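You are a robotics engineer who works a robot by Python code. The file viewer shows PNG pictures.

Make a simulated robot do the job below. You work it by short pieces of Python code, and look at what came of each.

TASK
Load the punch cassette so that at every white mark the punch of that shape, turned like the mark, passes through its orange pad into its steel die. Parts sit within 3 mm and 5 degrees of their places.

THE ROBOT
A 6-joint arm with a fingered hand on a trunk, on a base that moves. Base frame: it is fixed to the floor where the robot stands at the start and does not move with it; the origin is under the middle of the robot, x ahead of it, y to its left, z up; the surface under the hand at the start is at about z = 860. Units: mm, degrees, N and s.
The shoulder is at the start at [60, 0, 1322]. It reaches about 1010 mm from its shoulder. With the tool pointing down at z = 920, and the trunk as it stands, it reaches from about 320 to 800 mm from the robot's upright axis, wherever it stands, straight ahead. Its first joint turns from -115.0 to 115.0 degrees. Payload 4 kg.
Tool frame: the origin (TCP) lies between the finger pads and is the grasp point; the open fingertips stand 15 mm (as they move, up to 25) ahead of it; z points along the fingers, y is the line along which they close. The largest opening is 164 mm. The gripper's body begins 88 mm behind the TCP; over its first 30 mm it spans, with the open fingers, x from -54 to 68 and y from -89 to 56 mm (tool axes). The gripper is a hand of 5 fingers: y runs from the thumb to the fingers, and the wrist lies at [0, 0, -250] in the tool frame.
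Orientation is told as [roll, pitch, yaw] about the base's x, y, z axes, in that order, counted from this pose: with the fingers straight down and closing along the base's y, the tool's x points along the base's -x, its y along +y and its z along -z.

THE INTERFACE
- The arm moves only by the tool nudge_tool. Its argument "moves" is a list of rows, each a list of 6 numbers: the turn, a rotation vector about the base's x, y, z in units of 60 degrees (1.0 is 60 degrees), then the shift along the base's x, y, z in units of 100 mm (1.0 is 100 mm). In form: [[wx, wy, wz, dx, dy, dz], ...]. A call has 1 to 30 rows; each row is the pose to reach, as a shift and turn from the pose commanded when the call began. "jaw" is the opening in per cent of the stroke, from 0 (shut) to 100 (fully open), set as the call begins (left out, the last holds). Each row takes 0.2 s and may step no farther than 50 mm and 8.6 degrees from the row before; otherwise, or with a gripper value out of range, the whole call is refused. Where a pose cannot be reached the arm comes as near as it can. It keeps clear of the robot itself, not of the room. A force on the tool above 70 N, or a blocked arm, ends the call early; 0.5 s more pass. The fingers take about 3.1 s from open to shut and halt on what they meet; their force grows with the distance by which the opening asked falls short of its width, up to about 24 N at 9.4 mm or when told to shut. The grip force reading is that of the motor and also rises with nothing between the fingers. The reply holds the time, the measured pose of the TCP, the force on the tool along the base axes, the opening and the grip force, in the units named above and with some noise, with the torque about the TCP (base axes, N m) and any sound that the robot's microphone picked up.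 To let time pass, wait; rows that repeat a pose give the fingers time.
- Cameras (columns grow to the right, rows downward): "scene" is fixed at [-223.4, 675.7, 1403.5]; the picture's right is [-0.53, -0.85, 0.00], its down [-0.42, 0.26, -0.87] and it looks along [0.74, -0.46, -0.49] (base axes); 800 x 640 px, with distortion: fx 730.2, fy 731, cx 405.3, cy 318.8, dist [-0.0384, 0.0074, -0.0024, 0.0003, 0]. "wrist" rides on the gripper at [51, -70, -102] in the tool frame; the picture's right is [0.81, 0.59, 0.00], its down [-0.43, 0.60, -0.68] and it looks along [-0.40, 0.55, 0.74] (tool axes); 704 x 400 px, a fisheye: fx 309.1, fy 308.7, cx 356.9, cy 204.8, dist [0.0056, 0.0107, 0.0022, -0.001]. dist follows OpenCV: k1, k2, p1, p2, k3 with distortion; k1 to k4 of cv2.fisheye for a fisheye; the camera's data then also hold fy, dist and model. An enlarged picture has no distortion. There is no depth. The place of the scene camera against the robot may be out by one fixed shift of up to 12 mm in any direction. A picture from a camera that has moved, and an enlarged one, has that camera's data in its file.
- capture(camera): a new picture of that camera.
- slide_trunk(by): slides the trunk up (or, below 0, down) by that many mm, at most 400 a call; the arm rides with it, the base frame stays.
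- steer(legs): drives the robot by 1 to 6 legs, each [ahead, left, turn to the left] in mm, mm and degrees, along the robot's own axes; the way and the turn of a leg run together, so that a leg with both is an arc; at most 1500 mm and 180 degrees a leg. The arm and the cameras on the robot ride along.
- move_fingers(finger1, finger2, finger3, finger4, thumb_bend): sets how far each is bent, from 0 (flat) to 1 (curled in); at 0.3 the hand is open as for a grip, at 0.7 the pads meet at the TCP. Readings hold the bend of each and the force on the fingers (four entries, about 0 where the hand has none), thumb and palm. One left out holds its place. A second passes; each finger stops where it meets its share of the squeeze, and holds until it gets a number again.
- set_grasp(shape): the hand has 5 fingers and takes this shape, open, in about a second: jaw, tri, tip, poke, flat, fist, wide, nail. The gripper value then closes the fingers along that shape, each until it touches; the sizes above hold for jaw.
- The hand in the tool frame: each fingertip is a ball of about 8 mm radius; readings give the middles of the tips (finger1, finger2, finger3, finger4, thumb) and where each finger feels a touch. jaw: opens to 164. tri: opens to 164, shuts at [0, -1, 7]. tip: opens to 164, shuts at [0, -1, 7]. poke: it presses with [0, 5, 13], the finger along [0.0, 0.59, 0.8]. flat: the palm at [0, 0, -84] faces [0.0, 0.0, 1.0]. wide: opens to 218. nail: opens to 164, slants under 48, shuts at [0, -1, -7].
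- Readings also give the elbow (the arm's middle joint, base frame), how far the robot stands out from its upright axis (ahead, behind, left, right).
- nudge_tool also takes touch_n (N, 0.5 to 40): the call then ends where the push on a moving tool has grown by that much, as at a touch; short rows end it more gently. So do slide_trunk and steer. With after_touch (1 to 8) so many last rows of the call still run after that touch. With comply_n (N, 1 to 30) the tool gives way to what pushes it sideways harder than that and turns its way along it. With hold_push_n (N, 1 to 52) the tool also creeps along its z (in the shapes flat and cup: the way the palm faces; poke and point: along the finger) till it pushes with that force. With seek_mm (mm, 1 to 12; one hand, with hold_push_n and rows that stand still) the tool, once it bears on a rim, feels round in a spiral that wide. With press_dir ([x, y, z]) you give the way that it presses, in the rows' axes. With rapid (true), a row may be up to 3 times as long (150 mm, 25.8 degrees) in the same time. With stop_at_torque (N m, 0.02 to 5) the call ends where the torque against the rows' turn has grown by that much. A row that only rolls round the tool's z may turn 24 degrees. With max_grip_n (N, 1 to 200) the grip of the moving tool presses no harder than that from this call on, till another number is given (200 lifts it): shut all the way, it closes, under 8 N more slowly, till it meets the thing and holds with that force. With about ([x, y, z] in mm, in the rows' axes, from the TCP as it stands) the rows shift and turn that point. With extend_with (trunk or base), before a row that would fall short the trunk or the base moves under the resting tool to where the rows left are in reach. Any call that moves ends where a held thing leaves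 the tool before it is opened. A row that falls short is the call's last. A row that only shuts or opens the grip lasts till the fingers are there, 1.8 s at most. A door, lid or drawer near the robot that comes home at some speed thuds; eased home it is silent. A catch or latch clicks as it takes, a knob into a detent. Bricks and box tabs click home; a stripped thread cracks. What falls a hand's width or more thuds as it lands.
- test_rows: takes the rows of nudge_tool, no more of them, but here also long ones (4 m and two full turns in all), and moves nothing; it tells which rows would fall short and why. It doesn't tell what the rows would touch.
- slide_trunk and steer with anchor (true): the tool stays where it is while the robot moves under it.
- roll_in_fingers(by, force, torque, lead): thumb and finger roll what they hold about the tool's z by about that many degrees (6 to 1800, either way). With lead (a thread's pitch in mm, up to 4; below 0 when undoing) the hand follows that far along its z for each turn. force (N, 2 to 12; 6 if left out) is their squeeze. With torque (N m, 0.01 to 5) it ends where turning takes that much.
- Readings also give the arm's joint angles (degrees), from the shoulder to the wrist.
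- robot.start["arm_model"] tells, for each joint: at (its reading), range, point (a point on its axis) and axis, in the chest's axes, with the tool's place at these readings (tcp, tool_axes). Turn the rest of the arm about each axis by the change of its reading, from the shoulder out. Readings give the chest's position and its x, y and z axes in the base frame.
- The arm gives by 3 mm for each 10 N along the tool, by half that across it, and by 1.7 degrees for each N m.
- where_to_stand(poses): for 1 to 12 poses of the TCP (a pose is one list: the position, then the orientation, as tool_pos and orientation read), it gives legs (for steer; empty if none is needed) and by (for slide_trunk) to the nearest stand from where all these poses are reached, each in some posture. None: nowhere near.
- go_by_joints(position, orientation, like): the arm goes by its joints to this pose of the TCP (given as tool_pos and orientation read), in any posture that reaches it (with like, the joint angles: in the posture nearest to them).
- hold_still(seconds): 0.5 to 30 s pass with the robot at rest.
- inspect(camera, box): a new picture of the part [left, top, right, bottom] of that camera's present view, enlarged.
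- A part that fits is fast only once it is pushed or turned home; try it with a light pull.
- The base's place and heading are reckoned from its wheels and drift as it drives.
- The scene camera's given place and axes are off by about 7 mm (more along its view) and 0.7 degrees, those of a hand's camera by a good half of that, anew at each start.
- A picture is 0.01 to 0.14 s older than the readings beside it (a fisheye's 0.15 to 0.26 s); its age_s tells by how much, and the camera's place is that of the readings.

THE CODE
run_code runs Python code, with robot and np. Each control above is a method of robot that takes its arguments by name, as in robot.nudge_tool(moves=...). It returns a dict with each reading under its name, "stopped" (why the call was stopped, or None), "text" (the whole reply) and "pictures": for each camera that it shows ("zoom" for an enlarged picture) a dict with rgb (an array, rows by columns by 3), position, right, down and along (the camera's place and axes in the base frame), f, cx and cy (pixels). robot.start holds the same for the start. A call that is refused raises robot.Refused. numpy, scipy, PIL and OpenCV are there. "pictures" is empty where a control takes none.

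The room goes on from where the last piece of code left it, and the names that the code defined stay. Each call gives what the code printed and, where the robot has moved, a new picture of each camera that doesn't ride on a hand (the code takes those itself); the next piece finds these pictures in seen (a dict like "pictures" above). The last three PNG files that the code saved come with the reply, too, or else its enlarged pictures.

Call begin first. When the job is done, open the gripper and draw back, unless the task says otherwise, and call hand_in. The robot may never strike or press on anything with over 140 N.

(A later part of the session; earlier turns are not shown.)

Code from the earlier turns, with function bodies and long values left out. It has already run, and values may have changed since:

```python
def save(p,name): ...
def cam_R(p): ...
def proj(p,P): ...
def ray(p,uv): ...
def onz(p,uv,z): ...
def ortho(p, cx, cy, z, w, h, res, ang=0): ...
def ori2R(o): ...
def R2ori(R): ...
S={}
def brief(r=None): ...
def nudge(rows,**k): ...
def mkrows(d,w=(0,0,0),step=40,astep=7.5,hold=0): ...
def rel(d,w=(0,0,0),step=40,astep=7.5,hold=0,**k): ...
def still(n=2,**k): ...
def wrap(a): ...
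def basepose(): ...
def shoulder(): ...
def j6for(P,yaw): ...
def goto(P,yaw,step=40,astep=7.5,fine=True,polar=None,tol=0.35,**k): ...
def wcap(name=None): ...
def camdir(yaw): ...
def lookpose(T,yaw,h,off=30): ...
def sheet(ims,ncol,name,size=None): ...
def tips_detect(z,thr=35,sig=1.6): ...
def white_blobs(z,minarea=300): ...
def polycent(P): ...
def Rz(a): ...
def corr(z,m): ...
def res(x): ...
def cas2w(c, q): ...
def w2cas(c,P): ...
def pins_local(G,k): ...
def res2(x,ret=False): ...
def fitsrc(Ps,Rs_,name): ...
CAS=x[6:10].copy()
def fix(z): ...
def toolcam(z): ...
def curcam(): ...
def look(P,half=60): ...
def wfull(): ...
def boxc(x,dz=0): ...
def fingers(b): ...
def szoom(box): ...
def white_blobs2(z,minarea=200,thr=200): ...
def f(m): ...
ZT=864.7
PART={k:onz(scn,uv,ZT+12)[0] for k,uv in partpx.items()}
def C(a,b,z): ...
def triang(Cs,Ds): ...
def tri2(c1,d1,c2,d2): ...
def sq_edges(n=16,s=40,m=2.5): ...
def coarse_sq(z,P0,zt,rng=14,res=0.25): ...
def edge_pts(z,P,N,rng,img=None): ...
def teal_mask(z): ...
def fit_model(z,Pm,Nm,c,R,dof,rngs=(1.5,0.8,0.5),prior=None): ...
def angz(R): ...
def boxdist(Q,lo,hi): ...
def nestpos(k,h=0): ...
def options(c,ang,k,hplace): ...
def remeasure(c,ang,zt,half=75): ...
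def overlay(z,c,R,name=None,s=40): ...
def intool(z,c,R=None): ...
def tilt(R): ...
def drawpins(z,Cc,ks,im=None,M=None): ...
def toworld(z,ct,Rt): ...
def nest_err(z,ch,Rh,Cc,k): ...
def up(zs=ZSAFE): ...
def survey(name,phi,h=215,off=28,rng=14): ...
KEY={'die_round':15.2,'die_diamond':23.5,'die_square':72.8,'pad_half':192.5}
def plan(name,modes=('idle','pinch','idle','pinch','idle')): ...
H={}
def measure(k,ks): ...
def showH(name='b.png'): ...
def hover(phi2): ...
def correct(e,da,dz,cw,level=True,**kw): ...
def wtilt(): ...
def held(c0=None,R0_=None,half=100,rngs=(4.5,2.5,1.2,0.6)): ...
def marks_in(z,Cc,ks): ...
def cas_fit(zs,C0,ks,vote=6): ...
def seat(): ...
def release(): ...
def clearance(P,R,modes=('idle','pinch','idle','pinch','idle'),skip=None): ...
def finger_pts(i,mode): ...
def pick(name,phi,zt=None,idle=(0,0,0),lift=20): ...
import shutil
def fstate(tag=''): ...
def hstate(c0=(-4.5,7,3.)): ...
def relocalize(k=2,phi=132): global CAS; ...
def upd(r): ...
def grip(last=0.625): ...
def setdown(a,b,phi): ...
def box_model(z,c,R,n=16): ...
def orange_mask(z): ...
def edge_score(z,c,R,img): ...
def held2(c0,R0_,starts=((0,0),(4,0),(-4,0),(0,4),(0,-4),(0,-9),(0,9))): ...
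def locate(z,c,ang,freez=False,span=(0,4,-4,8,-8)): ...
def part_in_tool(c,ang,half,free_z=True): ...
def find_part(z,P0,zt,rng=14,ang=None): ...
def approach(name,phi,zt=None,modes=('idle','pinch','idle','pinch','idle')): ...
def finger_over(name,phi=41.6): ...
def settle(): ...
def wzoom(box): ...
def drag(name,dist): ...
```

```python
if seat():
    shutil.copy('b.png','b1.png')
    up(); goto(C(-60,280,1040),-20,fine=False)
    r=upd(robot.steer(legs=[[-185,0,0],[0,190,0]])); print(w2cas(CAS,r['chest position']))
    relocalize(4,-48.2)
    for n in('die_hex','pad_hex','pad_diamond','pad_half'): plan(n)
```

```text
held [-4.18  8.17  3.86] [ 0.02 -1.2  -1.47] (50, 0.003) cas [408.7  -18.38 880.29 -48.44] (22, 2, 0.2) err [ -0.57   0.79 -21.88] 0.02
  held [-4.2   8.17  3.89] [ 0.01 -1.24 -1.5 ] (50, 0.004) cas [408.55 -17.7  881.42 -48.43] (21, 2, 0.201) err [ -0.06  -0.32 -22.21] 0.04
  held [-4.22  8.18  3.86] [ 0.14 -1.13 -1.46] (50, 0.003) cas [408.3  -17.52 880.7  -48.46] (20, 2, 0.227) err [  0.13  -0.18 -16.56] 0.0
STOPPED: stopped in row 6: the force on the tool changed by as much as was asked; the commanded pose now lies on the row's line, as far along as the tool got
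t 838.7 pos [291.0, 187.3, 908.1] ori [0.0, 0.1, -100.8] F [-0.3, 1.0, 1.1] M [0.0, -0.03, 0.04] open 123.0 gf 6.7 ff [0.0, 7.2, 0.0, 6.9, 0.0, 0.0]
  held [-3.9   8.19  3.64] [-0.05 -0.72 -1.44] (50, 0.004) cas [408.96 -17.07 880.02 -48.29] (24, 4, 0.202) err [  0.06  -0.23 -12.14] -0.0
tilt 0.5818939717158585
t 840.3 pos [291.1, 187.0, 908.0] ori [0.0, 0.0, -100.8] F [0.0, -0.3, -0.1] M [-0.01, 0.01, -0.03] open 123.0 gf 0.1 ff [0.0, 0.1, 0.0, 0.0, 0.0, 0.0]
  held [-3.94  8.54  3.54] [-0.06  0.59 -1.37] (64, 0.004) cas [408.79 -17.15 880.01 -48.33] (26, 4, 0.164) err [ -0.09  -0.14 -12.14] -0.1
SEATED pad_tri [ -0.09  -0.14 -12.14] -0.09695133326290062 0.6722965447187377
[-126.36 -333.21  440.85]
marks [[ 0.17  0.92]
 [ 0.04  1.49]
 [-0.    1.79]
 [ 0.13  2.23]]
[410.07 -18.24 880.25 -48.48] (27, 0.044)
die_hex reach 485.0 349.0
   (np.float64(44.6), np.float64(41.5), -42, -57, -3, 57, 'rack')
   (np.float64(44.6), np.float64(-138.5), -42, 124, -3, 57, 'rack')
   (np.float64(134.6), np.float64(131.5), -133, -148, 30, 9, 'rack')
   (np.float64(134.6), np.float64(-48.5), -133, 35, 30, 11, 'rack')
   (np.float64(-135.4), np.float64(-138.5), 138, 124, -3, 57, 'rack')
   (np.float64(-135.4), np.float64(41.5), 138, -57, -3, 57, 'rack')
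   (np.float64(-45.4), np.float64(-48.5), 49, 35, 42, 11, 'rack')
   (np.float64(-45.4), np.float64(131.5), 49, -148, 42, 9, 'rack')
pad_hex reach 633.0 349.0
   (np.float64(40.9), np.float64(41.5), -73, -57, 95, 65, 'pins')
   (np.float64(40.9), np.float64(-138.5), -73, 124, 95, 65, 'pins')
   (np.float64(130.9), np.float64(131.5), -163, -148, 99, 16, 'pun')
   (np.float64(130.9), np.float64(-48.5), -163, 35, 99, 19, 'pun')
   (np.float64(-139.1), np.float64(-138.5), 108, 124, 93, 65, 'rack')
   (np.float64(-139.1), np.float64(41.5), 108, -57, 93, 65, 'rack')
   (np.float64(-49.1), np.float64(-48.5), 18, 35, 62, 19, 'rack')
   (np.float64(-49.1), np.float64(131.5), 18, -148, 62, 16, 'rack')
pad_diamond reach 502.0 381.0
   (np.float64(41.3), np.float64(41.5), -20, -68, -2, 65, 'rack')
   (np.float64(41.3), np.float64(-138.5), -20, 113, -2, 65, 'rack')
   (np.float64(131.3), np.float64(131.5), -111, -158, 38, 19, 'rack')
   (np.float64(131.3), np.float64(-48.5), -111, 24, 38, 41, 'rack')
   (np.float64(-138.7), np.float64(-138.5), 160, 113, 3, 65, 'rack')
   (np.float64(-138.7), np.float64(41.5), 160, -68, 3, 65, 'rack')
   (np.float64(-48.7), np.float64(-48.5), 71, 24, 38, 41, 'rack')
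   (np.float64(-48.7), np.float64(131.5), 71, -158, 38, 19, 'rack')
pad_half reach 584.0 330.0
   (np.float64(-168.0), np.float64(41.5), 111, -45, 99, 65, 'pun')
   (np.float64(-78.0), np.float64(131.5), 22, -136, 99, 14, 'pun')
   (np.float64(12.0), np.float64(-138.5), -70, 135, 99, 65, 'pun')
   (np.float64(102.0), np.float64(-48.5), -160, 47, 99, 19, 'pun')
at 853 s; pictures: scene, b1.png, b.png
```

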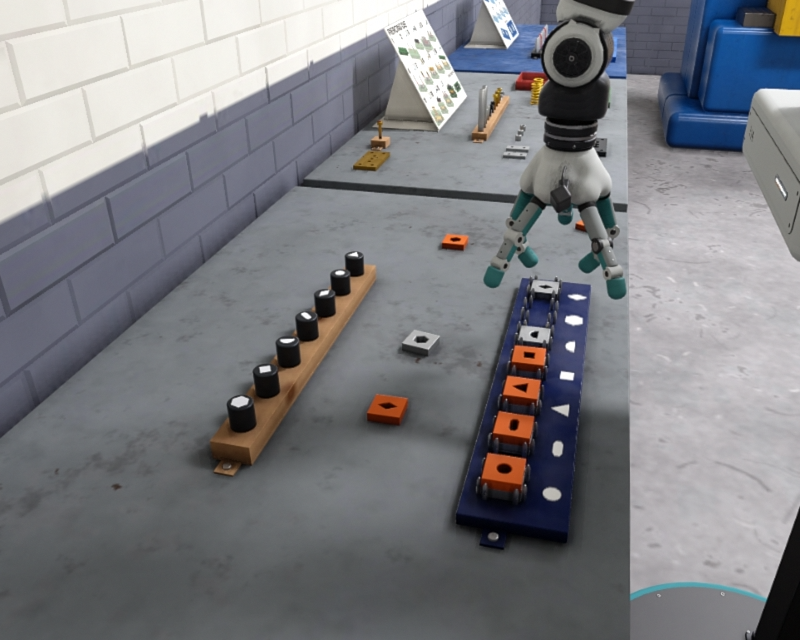

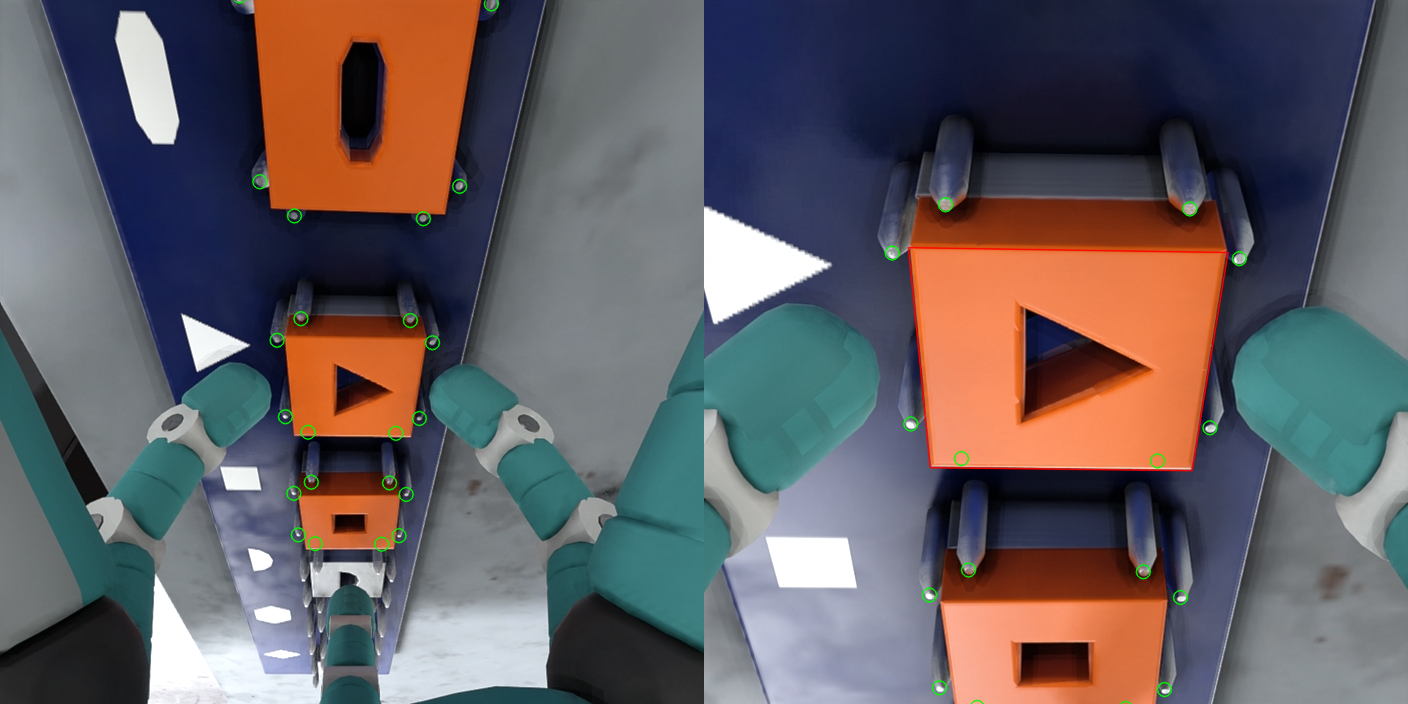

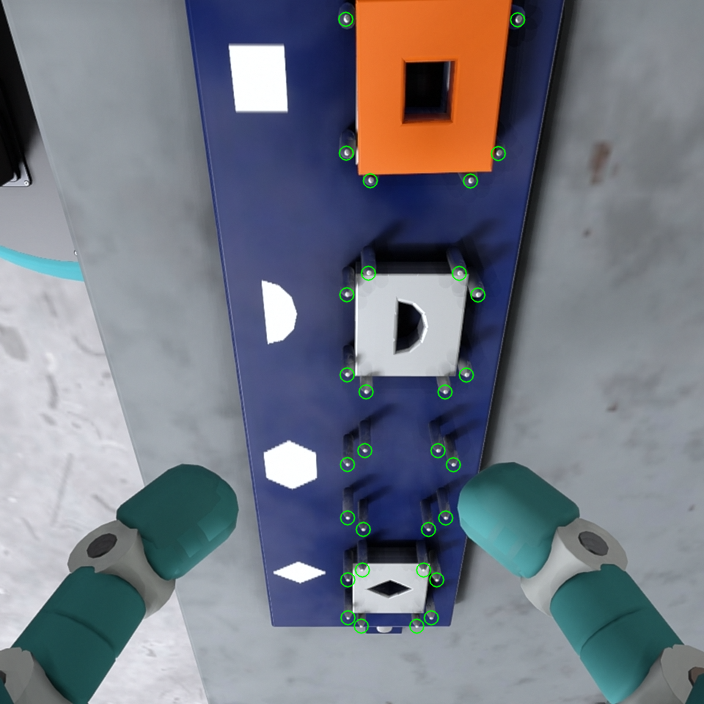

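```python
approach('die_hex',KEY['die_hex']-90)
if grip():
    hover(CAS[3])
    if seat():
        shutil.copy('b.png','b1.png')
        approach('pad_hex',KEY['pad_hex']-90)
        if grip(): hover(CAS[3])
```

```text
found [-3.84 -2.39  0.  ] (64, 0.112, [1.5, 1.4, 1.5, 1.5])
Traceback (most recent call last):
  File "code67", line 2, in <module>
    approach('die_hex',KEY['die_hex']-90)
    ~~~~~~~~^^^^^^^^^^^^^^^^^^^^^^^^^^^^^
  File "code58", line 27, in approach
    assert abs(ang-phi)<6 and q[0]>50,(c,a,q)
           ^^^^^^^^^^^^^^^^^^^^^^^^^^
AssertionError: (array([497.05, 190.41, 876.7 ]), np.float64(-57.95782256225431), (64, 0.112, [1.5, 1.4, 1.5, 1.5]))
at 857 s; pictures: scene, 1020_zoom.png
```

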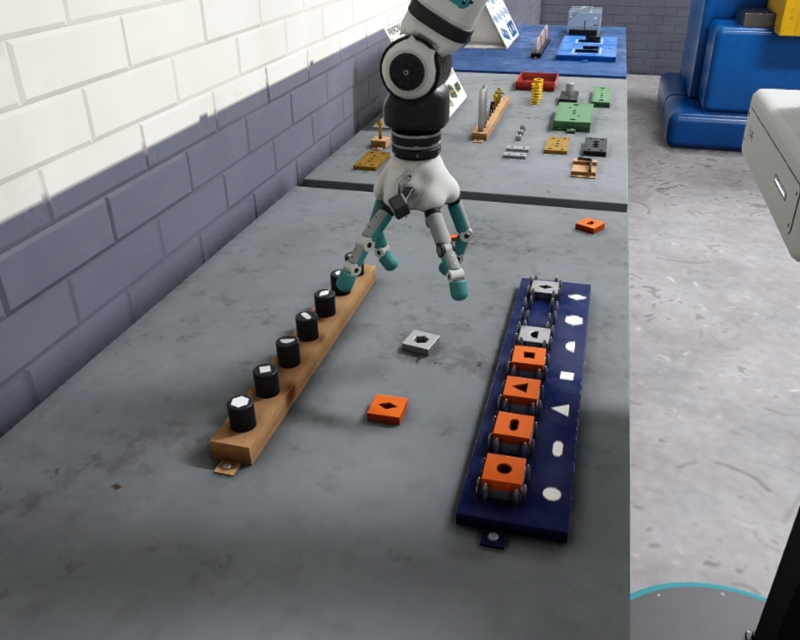

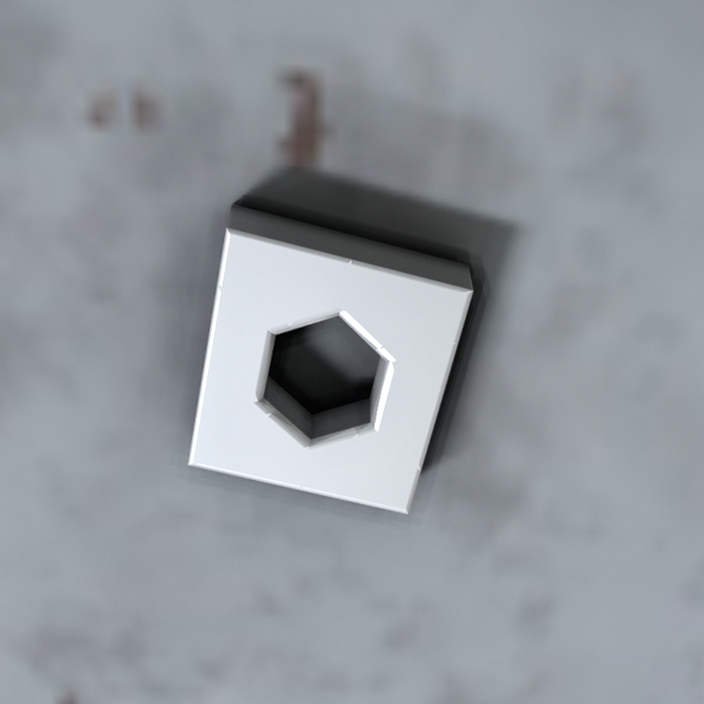

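```python
KEY['die_hex']=-58+90; PART['die_hex']=np.array([497.05,190.41,ZT+12])
approach('die_hex',KEY['die_hex']-90)
if grip():
    hover(CAS[3])
    if seat():
        shutil.copy('b.png','b1.png')
        approach('pad_hex',KEY['pad_hex']-90)
        if grip(): hover(CAS[3])
```

```text
found [0.4  0.22 0.  ] (64, 0.005, [1.5, 1.5, 1.5, 1.5])
{'rack': 21, 'pun': 38, 'wall': 352, 'pins': 71, 'load': 76}
pre [-5.56  6.96 28.3 ] -59.7 (64, 0.087, [1.5, 1.5, 1.5, 1.4])
at [-4.53  7.91  3.78] -59.5 (64, 0.071, [1.5, 1.5, 1.5, 1.5])
at [-5.61  7.03  2.5 ] -59.5 (64, 0.089, [1.5, 1.5, 1.5, 1.5])
0.585 [0.09, 0.58, 0.0, 0.58, 0.0] [0.0, 0.0, 0.0, 0.0, 0.0, 0.0] [19.7, 26.9, 7.4] [-30.6, -10.4, 6.4] F [0.3, 0.7, -0.7]
0.61 [0.09, 0.61, 0.0, 0.61, 0.0] [0.0, 4.6, 0.0, 4.5, 0.0, 0.0] [17.4, 20.7, 7.1] [-25.4, -8.9, 6.9] F [0.8, -0.1, -0.5]
0.625 [0.09, 0.61, 0.0, 0.6, 0.0] [0.1, 2.3, 0.0, 2.3, 0.0, 0.0] [16.2, 20.4, 7.3] [-26.4, -9.1, 7.5] F [0.9, -0.6, 0.7]
lift [0.09, 0.58, 0.0, 0.63, 0.0] [0.0, 6.0, 0.0, 6.0, 0.0, 0.0] [16.6, 25.7, 9.5] [-21.6, -8.5, 5.8] F [-0.2, 1.2, -1.4]
   held [-1.85  8.22  2.84] [-7.21 -0.57 -7.79] (49, 0.005, [1.5, 1.3, 1.5, 1.4])
at 872 s; pictures: scene, a.png
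```

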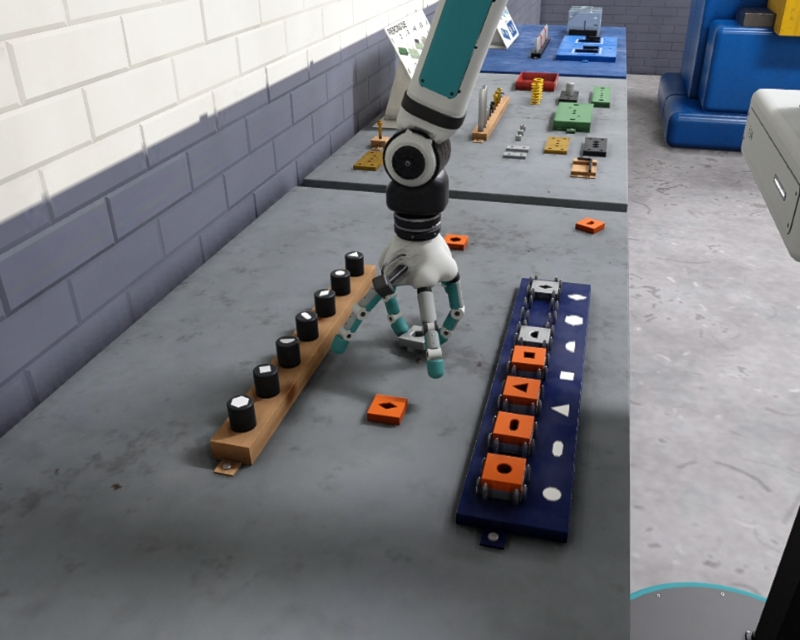

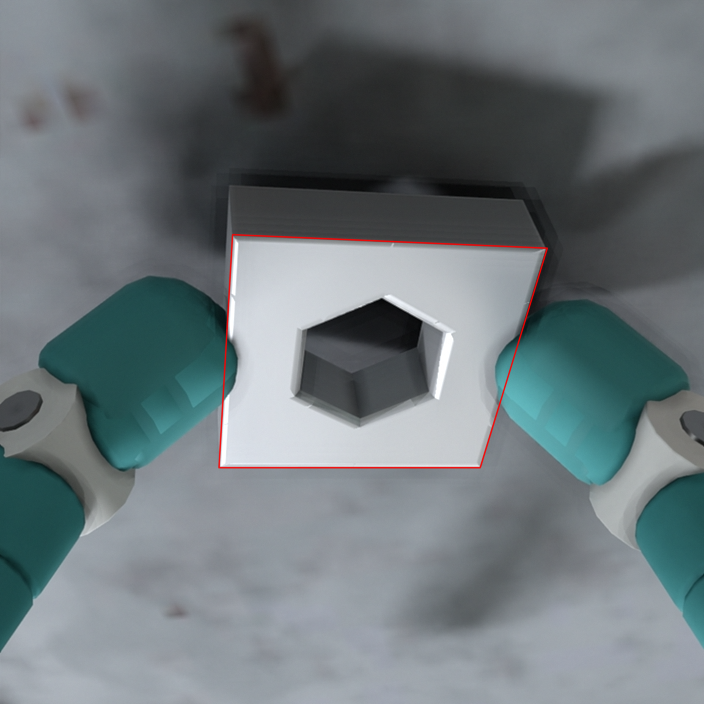

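```python
def putback():
    name=H['name']
    r=rel([0,0,-14],step=1,touch_n=2,hold=1); fstate('down')
    fingers([None,0.57,None,0.57,None]); fstate('open')
    rel([0,0,25],step=5)
    for b in(0.53,0.565): fingers([None,b,None,b,None])
    c=PART[name]; z=look(c,100); c,a,s_=coarse_sq(z,c,ZT+12,12); c,a,q=locate(z,c,a)
    PART[name]=c; KEY[name]=KEY[name]+(a-KEY[name]+45)%90-45; print('put',c,KEY[name],q)
def grip(last=None):
    fingers([None,0.585,None,0.585,None]); fstate(0.585)
    ff=S['r']['finger forces']
    if max(ff[1],ff[3])>0.25:
        rel([0,0,1.0]); fingers([None,0.585,None,0.585,None]); fstate('raised')
    for b in((0.612,) if last is None else (0.61,last)): fingers([None,b,None,b,None]); fstate(b)
    rel([0,0,10],step=1.5,hold=2); fstate('lift')
    ch,Rh=hstate((-4.5,7,2.5)); overlay(H['tc'],ch,Rh,'a.png'); t=tilt(Rh); ff=S['r']['finger forces']
    return np.abs(t).max()<3.5 and min(ff[1],ff[3])>3.3 and np.linalg.norm(ch[:2]-[-4.3,6.8])<4.5
putback()
approach('die_hex',KEY['die_hex']-90)
ok=grip(); print(ok)
upd(robot.hold_still(seconds=4)); fstate(); hstate(H['ch'])
```

```text
STOPPED: stopped in row 12: the force on the tool changed by as much as was asked; the commanded pose now lies on the row's line, as far along as the tool got
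down [0.09, 0.61, 0.0, 0.6, 0.0] [0.1, 5.5, 0.0, 5.9, 0.0, 0.1] [14.7, 21.9, 6.9] [-27.6, -5.7, 8.0] F [-0.3, -0.4, 0.8]
open [0.09, 0.56, 0.0, 0.56, 0.0] [0.0, 0.1, 0.0, 0.0, 0.0, 0.1] [20.8, 29.8, 7.4] [-35.5, -9.9, 7.1] F [-0.2, -0.7, 0.4]
put [497.69 190.23 876.7 ] 33.54002295466151 (64, 0.057, [1.5, 1.5, 1.4, 1.5])
found [-0.15 -0.94  0.  ] (64, 0.031, [1.5, 1.5, 1.5, 1.5])
{'rack': 27, 'pun': 42, 'wall': 358, 'pins': 63, 'load': 69}
pre [-4.56  6.35 24.96] -56.2 (64, 0.057, [1.5, 1.5, 1.5, 1.4])
at [-5.78  7.5   4.96] -56.3 (64, 0.057, [1.5, 1.5, 1.5, 1.5])
at [-5.96  7.34  3.21] -56.2 (64, 0.059, [1.5, 1.5, 1.5, 1.5])
at [-5.04  7.91  2.2 ] -56.3 (64, 0.06, [1.5, 1.5, 1.5, 1.5])
0.585 [0.09, 0.58, 0.0, 0.58, 0.0] [0.0, 0.0, 0.1, 0.0, 0.0, 0.0] [19.7, 27.2, 7.0] [-31.1, -8.6, 6.5] F [-0.1, 0.1, -0.1]
0.612 [0.09, 0.6, 0.0, 0.61, 0.0] [0.1, 4.8, 0.0, 5.0, 0.1, 0.1] [16.6, 20.9, 7.1] [-25.1, -8.4, 6.8] F [1.5, -0.5, 0.6]
lift [0.09, 0.6, 0.0, 0.61, 0.0] [0.0, 4.8, 0.0, 4.8, 0.1, 0.0] [16.6, 20.9, 7.1] [-25.1, -8.4, 6.8] F [0.3, 1.1, -1.5]
   held [-4.94  7.85  3.87] [-1.42  0.39 -0.62] (48, 0.054, [1.5, 1.3, 1.5, 1.3])
True
 [0.09, 0.6, 0.0, 0.61, 0.0] [0.0, 4.9, 0.0, 4.7, 0.0, 0.1] [16.6, 20.9, 7.1] [-25.1, -8.4, 6.8] F [-0.1, 0.1, -0.6]
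   held [-4.92  7.84  3.85] [-1.48  0.41 -0.65] (48, 0.056, [1.5, 1.3, 1.5, 1.3])
at 900 s; pictures: scene, a.png
```

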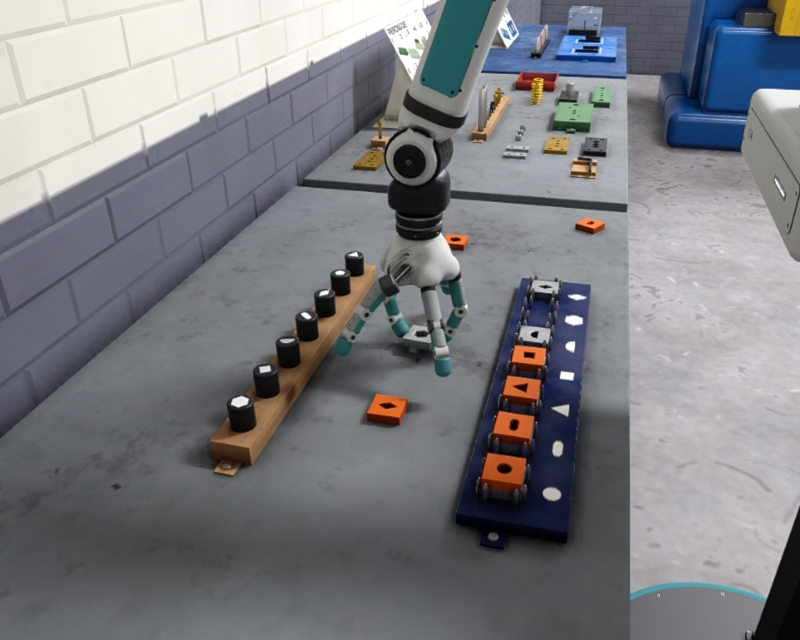

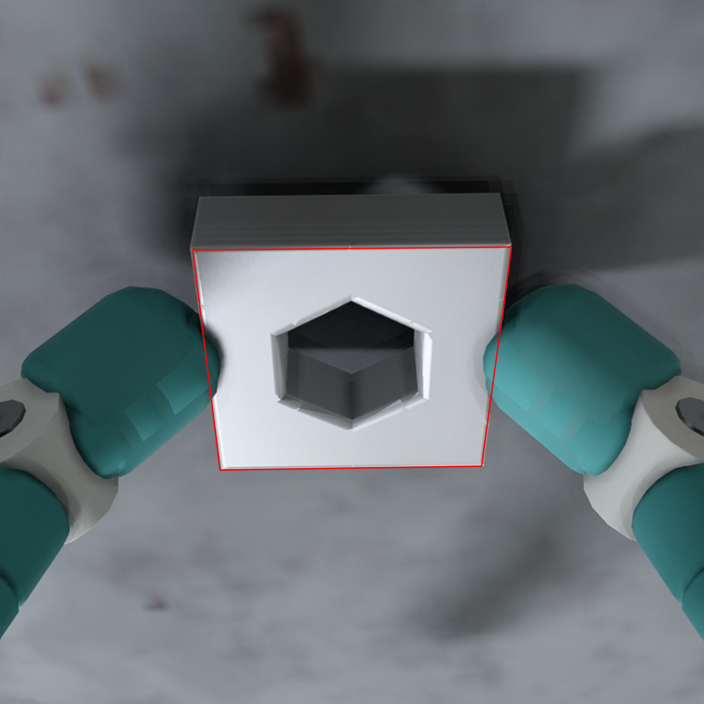

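```python
hover(CAS[3])
if seat():
    shutil.copy('b.png','b1.png')
    approach('pad_hex',KEY['pad_hex']-90)
    if grip(): hover(CAS[3])
```

```text
t 907.0 pos [440.3, 22.2, 922.8] ori [0.0, 0.1, -101.8] F [-0.3, 0.6, -1.7] M [0.01, -0.02, -0.01] open 123.0 gf 5.1 ff [0.0, 4.9, 0.1, 4.8, 0.0, 0.0]
  held [-4.12  6.85  2.77] [-0.83  0.78 -0.13] (49, 0.006) cas [409.88 -17.16 879.81 -48.49] (24, 2, 0.137) err [  0.65  -0.46 -28.27] -0.53
  held [-4.15  6.96  2.9 ] [-0.99  0.7  -0.27] (50, 0.008) cas [409.47 -16.61 879.93 -48.54] (20, 2, 0.125) err [  0.91  -0.16 -22.67] 0.09
  held [-4.15  6.97  2.91] [-0.93  0.73 -0.24] (50, 0.005) cas [410.5  -16.93 880.7  -48.56] (21, 2, 0.138) err [  0.06   0.41 -22.7 ] 0.06
  held [-4.04  6.79  2.87] [-0.88  0.29 -0.07] (49, 0.021) cas [411.13 -17.11 880.75 -48.53] (21, 4, 0.158) err [ -0.2    0.25 -16.41] -0.11
STOPPED: stopped in row 16: the force on the tool changed by as much as was asked; the commanded pose now lies on the row's line, as far along as the tool got
t 916.0 pos [442.1, 21.0, 895.0] ori [0.0, 0.2, -102.3] F [0.8, -0.1, -1.4] M [0.02, -0.04, -0.02] open 123.0 gf 5.5 ff [0.0, 5.3, 0.1, 5.3, 0.0, 0.1]
  held [-3.92  6.48  2.15] [ 0.05 -0.19 -0.01] (50, 0.028) cas [411.01 -18.05 879.84 -48.52] (27, 3, 0.099) err [-0.03 -0.45 -0.18] -0.15
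tilt 0.24468586173930434
t 917.3 pos [442.1, 20.9, 895.2] ori [0.0, 0.1, -102.3] F [0.8, 0.7, 0.4] M [0.0, -0.02, -0.01] open 123.0 gf 0.1 ff [0.1, 0.0, 0.0, 0.1, 0.0, 0.0]
  held [-3.86  6.42  2.32] [ 0.09 -0.18 -0.11] (64, 0.019) cas [410.99 -18.   879.9  -48.5 ] (32, 3, 0.106) err [-0.   -0.44 -0.15] -0.04
SEATED die_hex [-0.   -0.44 -0.15] -0.03575586240453532 0.24228222518339562
found [1.34 0.52 0.  ] (64, 0.008, [1.5, 1.5, 1.5, 1.5])
{'rack': 62, 'pun': 86, 'wall': 344, 'pins': 96, 'load': 99}
pre [-4.6   8.14 26.77] -49.7 (64, 0.006, [1.5, 1.5, 1.5, 1.5])
at [-5.93  6.54  3.9 ] -49.6 (64, 0.043, [1.5, 1.5, 1.5, 1.5])
at [-4.74  7.07  2.82] -49.6 (64, 0.019, [1.5, 1.5, 1.5, 1.5])
0.585 [0.09, 0.58, 0.0, 0.58, 0.0] [0.0, 0.0, 0.0, 0.1, 0.0, 0.0] [18.4, 26.5, 7.4] [-31.8, -9.8, 7.3] F [0.2, 0.3, -1.0]
0.612 [0.09, 0.61, 0.0, 0.61, 0.0] [0.0, 5.0, 0.0, 4.8, 0.1, 0.1] [16.5, 20.8, 6.5] [-24.9, -9.4, 6.2] F [-0.6, 0.3, 1.5]
lift [0.09, 0.61, 0.0, 0.61, 0.0] [0.1, 5.2, 0.0, 5.3, 0.0, 0.1] [16.5, 20.8, 6.5] [-26.0, -7.5, 5.6] F [0.1, 0.2, -1.3]
   held [-4.14  6.44  2.4 ] [-2.05  0.48  1.71] (49, 0.044, [1.5, 1.3, 1.5, 1.3])
t 943.5 pos [442.6, 20.3, 922.1] ori [0.2, 0.2, -104.2] F [-0.2, -0.7, 0.3] M [-0.02, 0.02, -0.03] open 123.0 gf 5.3 ff [0.0, 5.2, 0.1, 5.2, 0.0, 0.0]
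  held [-4.1   6.52  2.42] [-2.25  0.61  1.93] (50, 0.056) cas [410.31 -17.83 880.44 -48.59] (26, 2, 0.169) err [ -0.11   0.55 -27.29] -0.25
at 944 s; pictures: scene, b1.png, a.png, b.png
```

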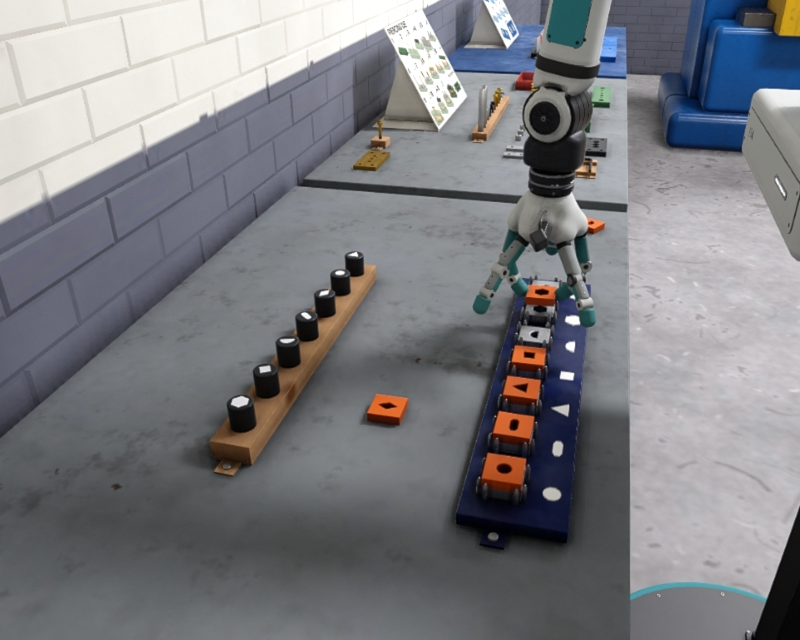

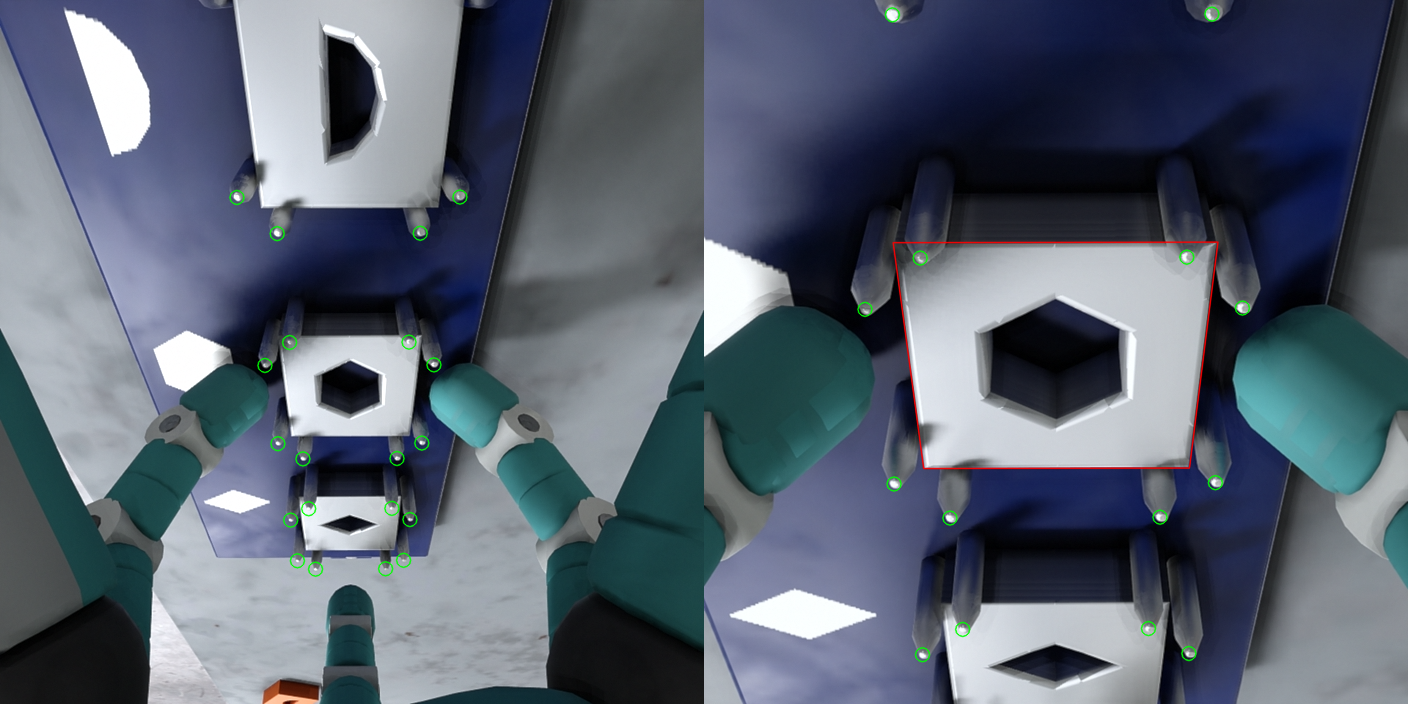

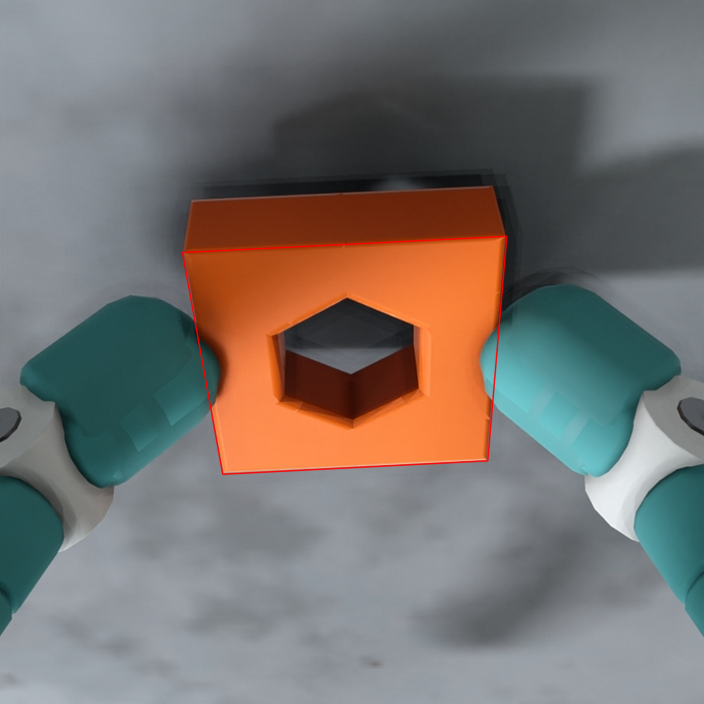

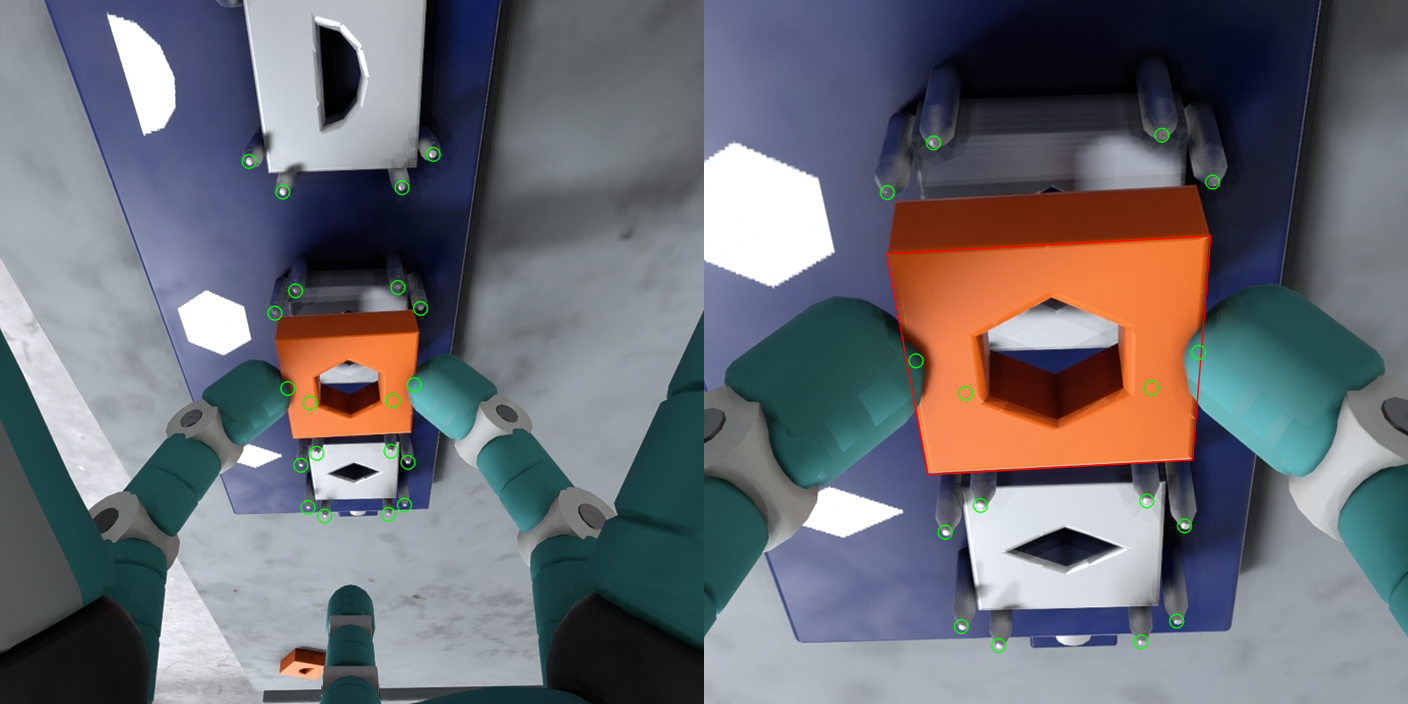

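```python
if seat():
    approach('pad_half',KEY['pad_half']+90-360)
    if grip():
        hover(CAS[3]+180)
        shutil.copy('b.png','b0.png')
        if seat():
            shutil.copy('b.png','b1.png')
            approach('pad_diamond',KEY['pad_diamond']-90)
            if grip(): hover(CAS[3]+180)
```

```text
held [-4.06  6.46  2.41] [-2.31  0.45  1.93] (50, 0.058) cas [409.61 -17.71 880.91 -48.58] (20, 3, 0.15) err [ -0.37  -0.12 -22.53] -0.22
  held [-4.01  6.35  2.41] [-1.99  0.11  1.88] (50, 0.003) cas [410.12 -17.6  880.47 -48.61] (18, 4, 0.154) err [  0.28  -0.81 -15.92] -0.19
STOPPED: stopped in row 6: the force on the tool changed by as much as was asked; the commanded pose now lies on the row's line, as far along as the tool got
t 949.9 pos [442.3, 21.3, 905.2] ori [1.5, 1.5, -104.2] F [0.2, 0.3, 0.8] M [-0.03, 0.02, -0.03] open 123.0 gf 5.6 ff [0.1, 5.7, 0.0, 5.5, 0.0, 0.0]
  held [-3.98  6.29  2.04] [-2.15 -0.01  1.77] (51, 0.001) cas [410.26 -17.02 880.18 -48.56] (23, 4, 0.161) err [ -0.39  -0.37 -11.78] -0.06
tilt 0.39034191143544206
t 951.3 pos [442.3, 21.3, 905.1] ori [1.5, 1.5, -104.2] F [-0.4, 0.1, -0.5] M [0.0, -0.04, 0.01] open 123.0 gf 0.1 ff [0.0, 0.0, 0.0, 0.0, 0.0, 0.0]
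  held [-3.9   6.18  1.8 ] [-2.1   0.07  1.8 ] (64, 0.001) cas [410.22 -17.01 880.19 -48.52] (28, 3, 0.136) err [ -0.36  -0.47 -11.86] -0.05
SEATED pad_hex [ -0.36  -0.47 -11.86] -0.052580212670441995 0.3194868381762065
found [4.27 0.46 0.  ] (64, 0.001, [1.5, 1.5, 1.5, 1.5])
{'rack': 322, 'pun': 99, 'wall': 536, 'pins': 168, 'load': 99}
pre [-6.7   7.5  27.34] -78.0 (64, 0.01, [1.5, 1.5, 1.5, 1.5])
at [-5.4   7.98  4.72] -77.9 (64, 0.07, [1.5, 1.5, 1.5, 1.5])
at [-4.35  7.34  2.1 ] -77.8 (64, 0.016, [1.5, 1.5, 1.5, 1.5])
0.585 [0.09, 0.58, 0.0, 0.58, 0.0] [0.1, 0.0, 0.1, 0.0, 0.0, 0.1] [18.8, 27.3, 6.1] [-31.7, -10.1, 6.5] F [0.0, -1.1, -0.3]
0.612 [0.09, 0.61, 0.0, 0.6, 0.0] [0.0, 4.8, 0.0, 4.8, 0.0, 0.0] [16.6, 21.4, 6.2] [-25.8, -8.7, 6.9] F [-0.4, 0.2, 0.2]
lift [0.09, 0.61, 0.0, 0.6, 0.0] [0.0, 5.0, 0.0, 5.2, 0.0, 0.0] [16.6, 21.4, 6.2] [-25.8, -8.7, 6.9] F [0.5, -1.1, -0.3]
   held [-4.66  6.45  1.61] [2.44 1.15 0.8 ] (52, 0.004, [1.5, 1.4, 1.5, 1.3])
t 982.4 pos [403.7, 64.1, 922.2] ori [-0.1, 0.0, 77.0] F [0.7, 0.3, 0.5] M [0.03, 0.02, -0.03] open 123.0 gf 4.6 ff [0.0, 5.2, 0.1, 5.1, 0.0, 0.0]
  held [-4.36  6.06  1.61] [ 2.62 -0.38  0.81] (50, 0.004) cas [410.8  -19.23 880.94 -48.55] (24, 2, 0.119) err [  0.55   0.15 -27.68] -0.27
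  held [-4.38  6.07  1.62] [ 2.69 -0.39  0.86] (49, 0.022) cas [410.66 -18.33 880.6  -48.5 ] (24, 1, 0.113) err [  0.43   0.14 -22.37] 0.09
  held [-4.38  6.03  1.56] [ 2.72 -0.33  0.86] (49, 0.014) cas [409.74 -18.92 880.37 -48.59] (23, 3, 0.132) err [  0.41  -0.02 -16.57] -0.03
STOPPED: stopped in row 7: the force on the tool changed by as much as was asked; the commanded pose now lies on the row's line, as far along as the tool got
t 989.0 pos [402.5, 64.3, 905.5] ori [-1.7, -1.5, 76.6] F [0.2, -0.4, 0.8] M [0.03, -0.06, -0.03] open 122.7 gf 5.5 ff [0.0, 5.3, 0.1, 5.4, 0.0, 0.0]
  held [-4.12  5.84  1.22] [ 2.55 -1.21  1.05] (49, 0.008) cas [409.96 -19.18 880.12 -48.58] (24, 3, 0.105) err [  0.14  -0.13 -12.11] -0.19
tilt 0.8265057427746785
t 990.3 pos [402.2, 64.3, 905.4] ori [-1.7, -1.5, 76.6] F [-0.3, 0.1, 0.3] M [-0.01, 0.03, -0.01] open 122.7 gf 0.0 ff [0.0, 0.0, 0.0, 0.0, 0.0, 0.0]
  held [-4.07  5.59  1.09] [ 2.43 -1.17  1.04] (64, 0.006) cas [410.12 -19.25 880.19 -48.53] (26, 3, 0.106) err [  0.16  -0.14 -12.07] -0.14
SEATED pad_half [  0.16  -0.14 -12.07] -0.13734945666112708 0.7569813570413647
found [ 1.63 -1.94  0.  ] (64, 0.06, [1.5, 1.5, 1.5, 1.5])
{'rack': 39, 'pun': 49, 'wall': 370, 'pins': 51, 'load': 55}
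pre [-4.05  6.12 25.35] -48.1 (64, 0.006, [1.5, 1.5, 1.5, 1.5])
at [-5.29  7.74  4.86] -47.9 (64, 0.013, [1.5, 1.5, 1.5, 1.5])
at [-4.25  7.57  2.65] -47.9 (64, 0.011, [1.5, 1.5, 1.5, 1.5])
0.585 [0.09, 0.58, 0.0, 0.58, 0.0] [0.0, 0.0, 0.1, 0.1, 0.0, 0.0] [19.0, 27.1, 5.3] [-31.2, -9.9, 6.2] F [-0.1, 0.1, 1.1]
0.612 [0.09, 0.6, 0.0, 0.61, 0.0] [0.0, 4.9, 0.0, 5.1, 0.0, 0.0] [17.4, 21.0, 7.2] [-25.4, -9.3, 6.8] F [-0.7, 0.1, 0.4]
lift [0.09, 0.61, 0.0, 0.61, 0.0] [0.1, 4.8, 0.0, 4.8, 0.0, 0.0] [17.4, 21.0, 7.2] [-25.4, -8.5, 6.6] F [0.6, -1.6, 0.6]
   held [-4.15  6.41  2.91] [0.19 1.06 1.19] (49, 0.011, [1.5, 1.3, 1.5, 1.3])
t 1022.4 pos [501.7, -46.1, 923.3] ori [0.1, 0.1, 76.2] F [-0.1, -0.5, 0.0] M [-0.02, 0.01, 0.03] open 122.7 gf 4.7 ff [0.1, 4.8, 0.1, 4.8, 0.1, 0.0]
  held [-3.7   5.77  2.63] [ 0.43 -0.25  1.23] (49, 0.024) cas [411.26 -18.85 880.39 -48.54] (20, 2, 0.133) err [ -0.02  -0.84 -28.01] 0.06
at 1023 s; pictures: scene, b1.png, a.png, b.png
```

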